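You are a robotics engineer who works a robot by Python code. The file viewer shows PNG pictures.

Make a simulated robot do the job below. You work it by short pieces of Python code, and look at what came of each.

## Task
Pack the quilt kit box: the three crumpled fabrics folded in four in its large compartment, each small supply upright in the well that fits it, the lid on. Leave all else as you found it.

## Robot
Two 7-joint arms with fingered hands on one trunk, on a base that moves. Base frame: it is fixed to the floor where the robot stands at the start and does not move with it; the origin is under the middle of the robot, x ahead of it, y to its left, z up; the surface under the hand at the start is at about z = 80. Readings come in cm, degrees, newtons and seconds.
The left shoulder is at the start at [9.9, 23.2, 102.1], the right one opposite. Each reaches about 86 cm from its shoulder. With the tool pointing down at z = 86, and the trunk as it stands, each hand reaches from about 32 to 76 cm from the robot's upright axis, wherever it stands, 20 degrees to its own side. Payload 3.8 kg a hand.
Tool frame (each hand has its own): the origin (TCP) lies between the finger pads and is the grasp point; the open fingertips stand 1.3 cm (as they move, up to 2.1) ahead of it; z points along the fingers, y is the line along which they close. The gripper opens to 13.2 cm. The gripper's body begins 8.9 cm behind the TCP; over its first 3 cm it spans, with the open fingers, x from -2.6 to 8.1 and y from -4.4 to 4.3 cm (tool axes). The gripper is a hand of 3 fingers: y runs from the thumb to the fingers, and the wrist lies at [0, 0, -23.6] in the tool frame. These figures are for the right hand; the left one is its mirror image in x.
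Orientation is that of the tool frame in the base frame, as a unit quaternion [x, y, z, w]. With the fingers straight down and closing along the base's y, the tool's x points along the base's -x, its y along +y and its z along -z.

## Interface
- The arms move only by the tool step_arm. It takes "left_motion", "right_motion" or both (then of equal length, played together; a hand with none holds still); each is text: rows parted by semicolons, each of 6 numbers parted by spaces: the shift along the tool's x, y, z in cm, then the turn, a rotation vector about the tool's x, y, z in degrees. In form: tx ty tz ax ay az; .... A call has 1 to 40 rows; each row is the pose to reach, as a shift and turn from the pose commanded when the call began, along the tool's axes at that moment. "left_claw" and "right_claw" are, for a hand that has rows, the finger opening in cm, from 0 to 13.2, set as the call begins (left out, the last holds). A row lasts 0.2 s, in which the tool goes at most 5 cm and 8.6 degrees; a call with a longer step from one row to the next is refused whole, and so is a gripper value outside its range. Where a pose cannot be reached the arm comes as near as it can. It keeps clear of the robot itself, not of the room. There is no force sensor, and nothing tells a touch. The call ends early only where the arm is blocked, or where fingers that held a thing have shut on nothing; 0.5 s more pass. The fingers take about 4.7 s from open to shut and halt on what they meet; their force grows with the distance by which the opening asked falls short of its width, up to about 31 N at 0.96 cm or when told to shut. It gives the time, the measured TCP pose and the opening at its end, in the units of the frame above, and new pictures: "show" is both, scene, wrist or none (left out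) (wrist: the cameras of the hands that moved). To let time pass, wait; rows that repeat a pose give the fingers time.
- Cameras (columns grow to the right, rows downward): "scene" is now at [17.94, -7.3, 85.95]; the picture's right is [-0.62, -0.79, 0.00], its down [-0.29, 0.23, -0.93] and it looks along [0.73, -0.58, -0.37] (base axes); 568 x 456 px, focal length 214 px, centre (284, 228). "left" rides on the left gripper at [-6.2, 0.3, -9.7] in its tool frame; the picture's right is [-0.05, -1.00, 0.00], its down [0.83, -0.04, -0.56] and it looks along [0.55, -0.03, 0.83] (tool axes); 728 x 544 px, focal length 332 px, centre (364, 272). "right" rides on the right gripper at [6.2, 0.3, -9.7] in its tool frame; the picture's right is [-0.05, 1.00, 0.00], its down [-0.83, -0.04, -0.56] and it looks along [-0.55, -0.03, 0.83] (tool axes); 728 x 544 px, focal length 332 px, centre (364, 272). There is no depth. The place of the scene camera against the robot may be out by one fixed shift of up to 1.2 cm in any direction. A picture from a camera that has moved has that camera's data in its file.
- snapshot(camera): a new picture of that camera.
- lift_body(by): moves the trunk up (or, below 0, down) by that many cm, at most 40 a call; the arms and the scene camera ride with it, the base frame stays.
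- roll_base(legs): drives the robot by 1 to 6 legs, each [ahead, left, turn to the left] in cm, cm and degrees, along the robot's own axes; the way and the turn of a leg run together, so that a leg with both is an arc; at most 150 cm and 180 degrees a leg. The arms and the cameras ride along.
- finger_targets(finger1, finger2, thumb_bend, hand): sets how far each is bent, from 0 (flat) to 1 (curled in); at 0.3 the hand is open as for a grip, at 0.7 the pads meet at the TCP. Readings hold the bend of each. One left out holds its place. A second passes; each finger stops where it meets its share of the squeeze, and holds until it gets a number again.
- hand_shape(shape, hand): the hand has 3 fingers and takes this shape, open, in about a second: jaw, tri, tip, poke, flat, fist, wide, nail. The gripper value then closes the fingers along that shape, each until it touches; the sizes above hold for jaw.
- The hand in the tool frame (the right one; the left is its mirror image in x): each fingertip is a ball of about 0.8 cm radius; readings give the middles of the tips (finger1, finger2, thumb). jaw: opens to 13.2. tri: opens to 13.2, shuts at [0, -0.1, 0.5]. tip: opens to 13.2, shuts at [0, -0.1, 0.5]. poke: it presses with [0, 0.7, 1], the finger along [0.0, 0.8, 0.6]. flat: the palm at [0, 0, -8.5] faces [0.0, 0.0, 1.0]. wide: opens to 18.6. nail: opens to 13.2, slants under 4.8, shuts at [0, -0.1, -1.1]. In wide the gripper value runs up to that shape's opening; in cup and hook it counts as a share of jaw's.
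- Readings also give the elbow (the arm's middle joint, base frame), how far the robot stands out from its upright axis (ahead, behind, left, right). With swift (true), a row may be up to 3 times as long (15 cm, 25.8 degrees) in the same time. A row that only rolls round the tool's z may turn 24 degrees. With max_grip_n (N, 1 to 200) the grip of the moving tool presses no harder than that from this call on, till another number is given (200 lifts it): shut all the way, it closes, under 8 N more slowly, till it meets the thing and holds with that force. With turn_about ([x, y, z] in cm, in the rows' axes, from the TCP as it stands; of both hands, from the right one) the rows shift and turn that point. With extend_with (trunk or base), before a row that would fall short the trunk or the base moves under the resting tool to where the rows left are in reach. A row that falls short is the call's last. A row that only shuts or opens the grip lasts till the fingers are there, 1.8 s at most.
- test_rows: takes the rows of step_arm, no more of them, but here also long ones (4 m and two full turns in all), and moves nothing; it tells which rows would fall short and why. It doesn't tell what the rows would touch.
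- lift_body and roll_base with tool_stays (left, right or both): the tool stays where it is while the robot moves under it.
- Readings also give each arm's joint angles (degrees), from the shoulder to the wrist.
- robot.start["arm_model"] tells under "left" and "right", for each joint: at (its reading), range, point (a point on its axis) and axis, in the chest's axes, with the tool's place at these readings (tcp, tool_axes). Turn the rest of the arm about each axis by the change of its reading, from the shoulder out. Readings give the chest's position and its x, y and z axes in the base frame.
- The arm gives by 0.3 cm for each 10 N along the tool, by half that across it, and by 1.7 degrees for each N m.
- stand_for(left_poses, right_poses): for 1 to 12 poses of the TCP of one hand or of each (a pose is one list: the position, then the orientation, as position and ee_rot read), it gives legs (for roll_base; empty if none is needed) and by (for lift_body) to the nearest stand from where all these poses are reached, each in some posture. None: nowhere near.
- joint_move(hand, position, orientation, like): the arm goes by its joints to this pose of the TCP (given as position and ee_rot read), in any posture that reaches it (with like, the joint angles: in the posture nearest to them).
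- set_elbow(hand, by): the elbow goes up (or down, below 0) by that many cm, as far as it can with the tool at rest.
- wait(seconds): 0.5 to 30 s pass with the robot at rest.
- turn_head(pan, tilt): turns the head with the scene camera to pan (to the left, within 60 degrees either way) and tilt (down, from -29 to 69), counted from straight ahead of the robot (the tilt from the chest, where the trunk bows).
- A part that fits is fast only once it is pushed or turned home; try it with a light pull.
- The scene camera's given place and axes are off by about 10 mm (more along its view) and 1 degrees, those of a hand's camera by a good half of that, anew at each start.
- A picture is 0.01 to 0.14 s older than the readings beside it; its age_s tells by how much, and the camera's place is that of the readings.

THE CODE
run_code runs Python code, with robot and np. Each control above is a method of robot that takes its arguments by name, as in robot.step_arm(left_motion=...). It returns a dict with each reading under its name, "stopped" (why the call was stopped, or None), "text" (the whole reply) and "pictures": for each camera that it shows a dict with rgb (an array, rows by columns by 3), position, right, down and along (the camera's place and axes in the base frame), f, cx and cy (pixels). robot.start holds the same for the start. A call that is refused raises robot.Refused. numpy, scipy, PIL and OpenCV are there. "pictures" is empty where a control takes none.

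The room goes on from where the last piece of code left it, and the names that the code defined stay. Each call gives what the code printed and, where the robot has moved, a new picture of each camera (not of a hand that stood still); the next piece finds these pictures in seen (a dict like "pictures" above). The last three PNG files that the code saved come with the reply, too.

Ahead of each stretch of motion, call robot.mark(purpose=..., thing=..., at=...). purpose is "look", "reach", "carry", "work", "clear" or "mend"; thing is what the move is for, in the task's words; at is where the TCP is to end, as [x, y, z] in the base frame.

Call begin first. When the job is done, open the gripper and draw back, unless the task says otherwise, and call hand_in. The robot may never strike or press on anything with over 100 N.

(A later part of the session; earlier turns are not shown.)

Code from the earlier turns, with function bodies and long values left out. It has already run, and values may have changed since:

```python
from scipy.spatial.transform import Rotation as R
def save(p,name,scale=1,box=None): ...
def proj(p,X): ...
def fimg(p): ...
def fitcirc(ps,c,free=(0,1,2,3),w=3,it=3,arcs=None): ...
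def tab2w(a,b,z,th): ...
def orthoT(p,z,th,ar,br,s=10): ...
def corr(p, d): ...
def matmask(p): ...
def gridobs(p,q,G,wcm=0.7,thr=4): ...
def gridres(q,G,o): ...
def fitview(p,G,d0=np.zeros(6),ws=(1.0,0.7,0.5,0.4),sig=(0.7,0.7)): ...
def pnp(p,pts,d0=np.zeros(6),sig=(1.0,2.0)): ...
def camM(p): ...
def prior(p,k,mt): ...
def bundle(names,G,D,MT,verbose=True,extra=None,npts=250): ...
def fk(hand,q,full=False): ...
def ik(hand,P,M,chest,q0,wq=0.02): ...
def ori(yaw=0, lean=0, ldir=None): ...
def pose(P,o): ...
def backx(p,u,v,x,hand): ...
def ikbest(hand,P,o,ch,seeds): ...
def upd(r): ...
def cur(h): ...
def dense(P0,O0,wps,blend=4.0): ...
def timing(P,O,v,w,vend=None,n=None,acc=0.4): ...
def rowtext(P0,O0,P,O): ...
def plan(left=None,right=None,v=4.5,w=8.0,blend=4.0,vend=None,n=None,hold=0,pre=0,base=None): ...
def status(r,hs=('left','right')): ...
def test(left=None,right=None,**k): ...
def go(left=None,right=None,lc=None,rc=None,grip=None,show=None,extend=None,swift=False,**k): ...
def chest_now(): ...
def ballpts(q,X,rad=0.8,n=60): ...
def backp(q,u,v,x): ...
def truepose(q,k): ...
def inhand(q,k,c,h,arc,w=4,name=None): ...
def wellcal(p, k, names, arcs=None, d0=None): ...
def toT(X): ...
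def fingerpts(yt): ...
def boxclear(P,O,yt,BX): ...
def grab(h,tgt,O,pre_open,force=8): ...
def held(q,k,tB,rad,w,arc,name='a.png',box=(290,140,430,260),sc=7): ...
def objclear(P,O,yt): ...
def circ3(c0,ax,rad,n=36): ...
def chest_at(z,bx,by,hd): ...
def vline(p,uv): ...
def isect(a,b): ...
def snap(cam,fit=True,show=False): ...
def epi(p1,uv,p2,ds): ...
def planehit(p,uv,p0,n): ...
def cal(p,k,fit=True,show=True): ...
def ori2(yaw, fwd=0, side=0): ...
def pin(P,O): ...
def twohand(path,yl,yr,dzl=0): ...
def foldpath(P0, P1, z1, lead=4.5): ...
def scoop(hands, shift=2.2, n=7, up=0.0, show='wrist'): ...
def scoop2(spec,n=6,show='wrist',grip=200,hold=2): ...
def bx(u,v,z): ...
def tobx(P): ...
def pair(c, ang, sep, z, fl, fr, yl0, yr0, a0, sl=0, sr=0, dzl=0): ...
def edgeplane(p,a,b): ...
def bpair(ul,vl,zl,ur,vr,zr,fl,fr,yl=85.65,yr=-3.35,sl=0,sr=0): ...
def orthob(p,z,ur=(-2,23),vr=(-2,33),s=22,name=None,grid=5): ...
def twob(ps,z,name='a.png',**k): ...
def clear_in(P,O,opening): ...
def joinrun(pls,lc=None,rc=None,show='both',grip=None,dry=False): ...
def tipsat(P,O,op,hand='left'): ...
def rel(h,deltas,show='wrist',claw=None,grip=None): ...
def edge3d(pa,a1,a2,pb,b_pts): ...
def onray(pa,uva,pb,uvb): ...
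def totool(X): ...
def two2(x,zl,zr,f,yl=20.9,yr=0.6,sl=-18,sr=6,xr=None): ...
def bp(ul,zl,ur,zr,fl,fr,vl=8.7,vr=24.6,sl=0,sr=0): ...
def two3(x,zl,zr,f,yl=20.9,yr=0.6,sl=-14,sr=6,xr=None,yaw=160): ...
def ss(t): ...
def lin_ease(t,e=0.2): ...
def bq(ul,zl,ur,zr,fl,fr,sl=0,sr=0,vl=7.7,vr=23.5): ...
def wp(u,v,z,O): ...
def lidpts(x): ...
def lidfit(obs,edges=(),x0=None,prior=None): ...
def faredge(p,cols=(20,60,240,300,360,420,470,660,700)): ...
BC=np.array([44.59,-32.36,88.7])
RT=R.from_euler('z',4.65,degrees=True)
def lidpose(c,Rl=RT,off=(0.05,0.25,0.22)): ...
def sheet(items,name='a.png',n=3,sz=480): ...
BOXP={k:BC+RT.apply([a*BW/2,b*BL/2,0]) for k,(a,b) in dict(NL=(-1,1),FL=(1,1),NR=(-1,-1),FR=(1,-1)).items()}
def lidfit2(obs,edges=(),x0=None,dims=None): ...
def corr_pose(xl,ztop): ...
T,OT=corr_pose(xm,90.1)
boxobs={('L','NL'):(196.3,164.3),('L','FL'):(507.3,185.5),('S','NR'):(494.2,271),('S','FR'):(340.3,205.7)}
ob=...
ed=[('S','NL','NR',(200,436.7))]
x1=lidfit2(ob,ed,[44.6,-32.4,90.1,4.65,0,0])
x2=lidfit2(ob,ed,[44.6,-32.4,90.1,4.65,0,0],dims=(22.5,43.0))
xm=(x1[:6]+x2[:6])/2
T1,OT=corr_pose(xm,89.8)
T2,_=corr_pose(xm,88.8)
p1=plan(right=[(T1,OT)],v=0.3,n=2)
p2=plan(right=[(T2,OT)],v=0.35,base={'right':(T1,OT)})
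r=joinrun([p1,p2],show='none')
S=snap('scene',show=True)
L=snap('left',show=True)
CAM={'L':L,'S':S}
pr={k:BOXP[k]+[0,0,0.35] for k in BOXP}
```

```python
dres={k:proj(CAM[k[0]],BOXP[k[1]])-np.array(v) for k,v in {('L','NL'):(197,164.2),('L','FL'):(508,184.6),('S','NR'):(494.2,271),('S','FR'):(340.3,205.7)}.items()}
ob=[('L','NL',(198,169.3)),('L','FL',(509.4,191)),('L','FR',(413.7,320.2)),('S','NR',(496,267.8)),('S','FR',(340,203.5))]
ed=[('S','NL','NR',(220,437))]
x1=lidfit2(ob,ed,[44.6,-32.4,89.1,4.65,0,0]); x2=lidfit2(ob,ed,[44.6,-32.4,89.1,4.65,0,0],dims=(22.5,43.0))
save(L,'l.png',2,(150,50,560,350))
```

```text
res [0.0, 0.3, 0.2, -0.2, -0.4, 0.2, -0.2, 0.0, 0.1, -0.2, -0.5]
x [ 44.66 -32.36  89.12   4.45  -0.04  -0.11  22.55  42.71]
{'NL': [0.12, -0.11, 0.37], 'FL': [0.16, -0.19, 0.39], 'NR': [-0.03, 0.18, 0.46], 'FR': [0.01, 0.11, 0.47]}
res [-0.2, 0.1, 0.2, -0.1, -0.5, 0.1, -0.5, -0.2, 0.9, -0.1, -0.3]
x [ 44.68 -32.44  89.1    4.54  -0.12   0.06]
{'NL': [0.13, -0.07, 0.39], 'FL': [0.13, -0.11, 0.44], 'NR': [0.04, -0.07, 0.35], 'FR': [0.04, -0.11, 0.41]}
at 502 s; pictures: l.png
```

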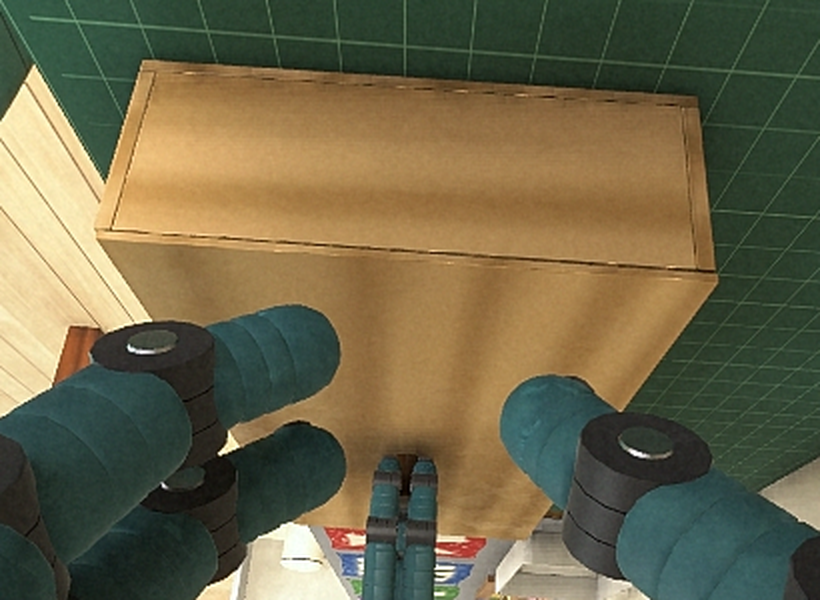

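```python
L0_=L; S0_=S; z0=cur('right')[0][2]
r=rel('right',[(0,0,-0.25),(0,0,-0.45)],show='none')
S=snap('scene'); L=snap('left'); print(cur('right')[0][2]-z0)
sheet([(L0_,(200,166),16),(L0_,(503,187),16),(S0_,(220,440),16),(L,(200,166),16),(L,(503,187),16),(S,(220,440),16)])
```

```text
t 503.1 stopped: None base [4.89, -23.43, 0.5] chest [6.36, -23.41, 114.46]
  right [44.67, -32.81, 90.38] [-0.04, 0.999, 0.036, -0.001] open 1.48 q [115.8, 58.8, -98.1, 120.4, 98.1, -64.5, -12.0] elb [38.5, -61.81, 124.5]
[[1.22, 1.3, 0.38], [-1.24, 1.38, 0.54], [-0.1, -1.38, 0.36]]
-0.030000000000001137
at 503 s; pictures: scene, a.png
```

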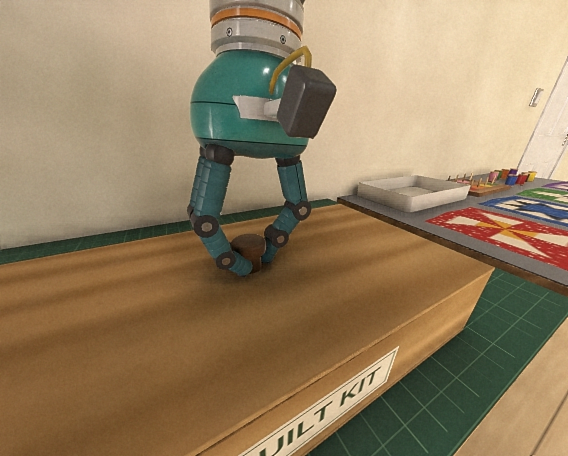

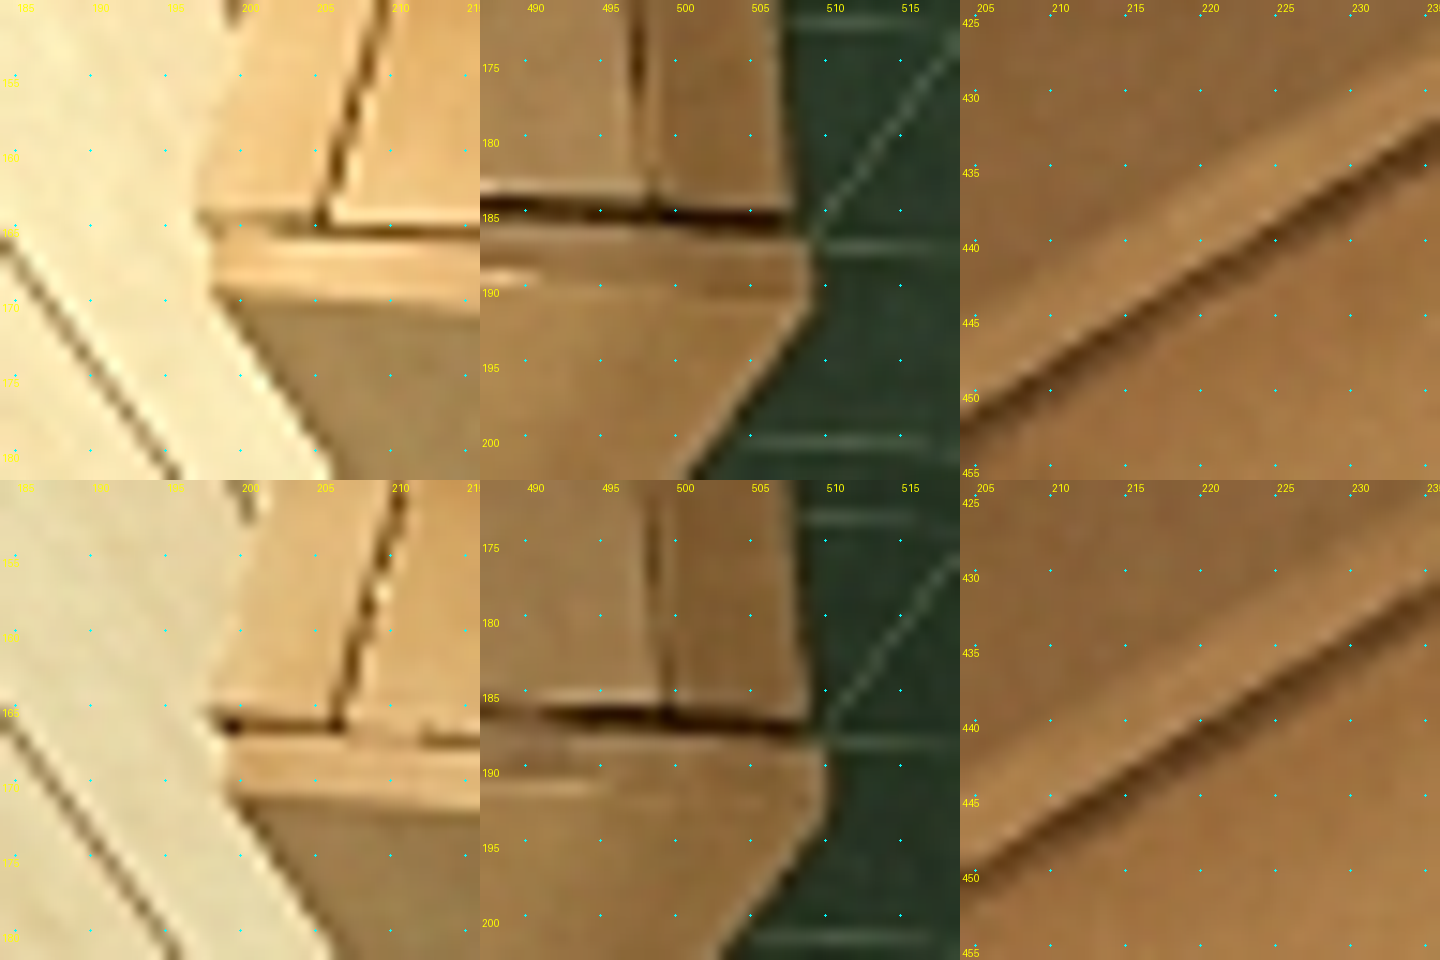

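```python
P,O=cur('right')
rows=[(0,0,0.5),(0,0,0.8),(0,0,0.85),(0,0,0.9),(0,0,0.9),(0,0,1.0),(0,0,1.6),(0,0,3.0),(0,0,5.0),(-0.2,-0.3,7.5),(-0.7,-1.0,10.2),(-1.4,-2.0,12.6),(-2.0,-2.9,14.3),(-2.3,-3.3,15.0)]
robot.mark(purpose='clear',thing='lid',at=(P+[-2.3,-3.3,14.2]).round(1).tolist())
r=rel('right',rows,show='none',claw=6.0)
S=snap('scene'); L=snap('left'); Rr=snap('right'); save(L,'l.png')
sheet([(L,(200,166),16),(L,(503,187),16),(S,(220,440),16),(S,(490,272),16),(S,(340,203),16),(L,(413,320),16)])
```

```text
t 506.3 stopped: None base [4.89, -23.43, 0.5] chest [6.43, -23.41, 114.46]
  right [42.41, -36.12, 104.61] [-0.041, 0.999, 0.034, -0.004] open 6.01 q [128.5, 71.3, -88.6, 122.8, 117.1, -79.4, -19.0] elb [32.9, -65.91, 130.5]
[[1.24, 3.83, 0.45], [-1.22, 3.86, 0.53], [0.03, -3.94, 0.43]]
at 506 s; pictures: scene, right, l.png, a.png
```

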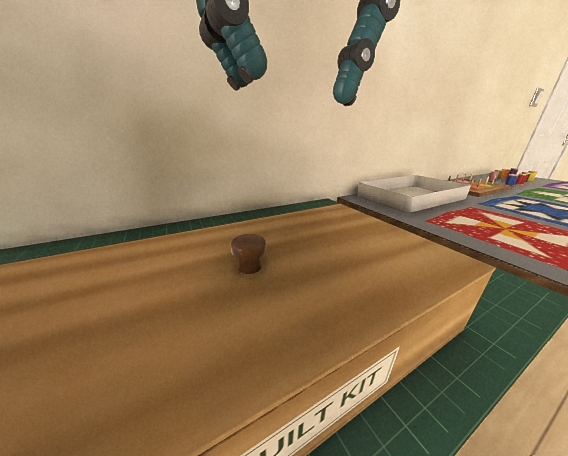

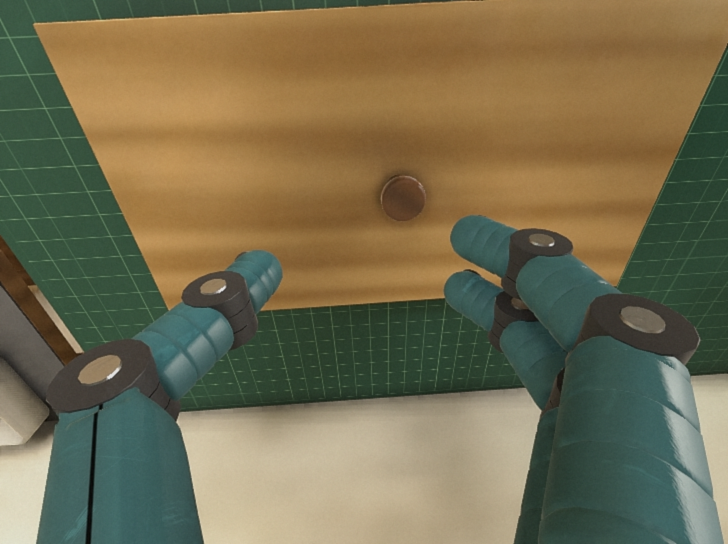

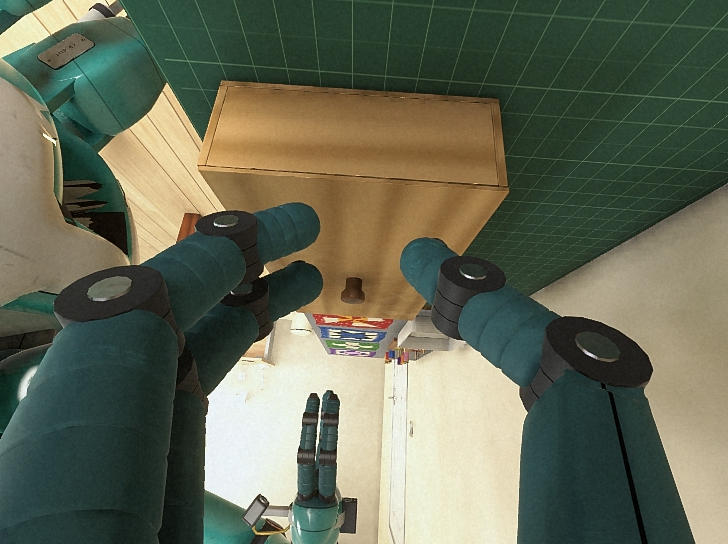

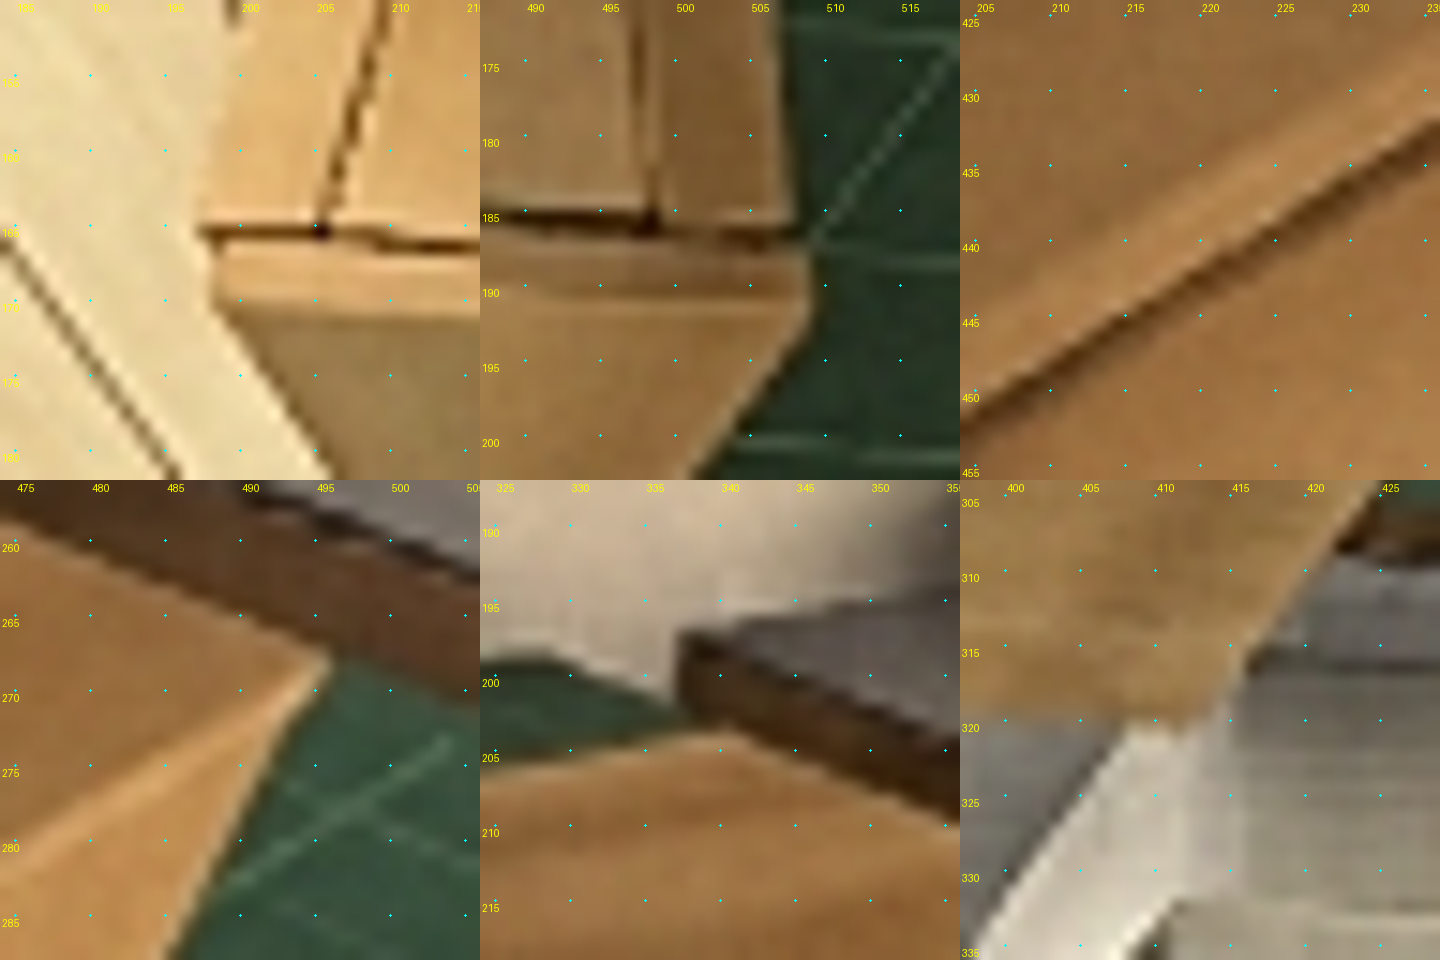

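Request:
hand_in()

```text
Handed in.
```

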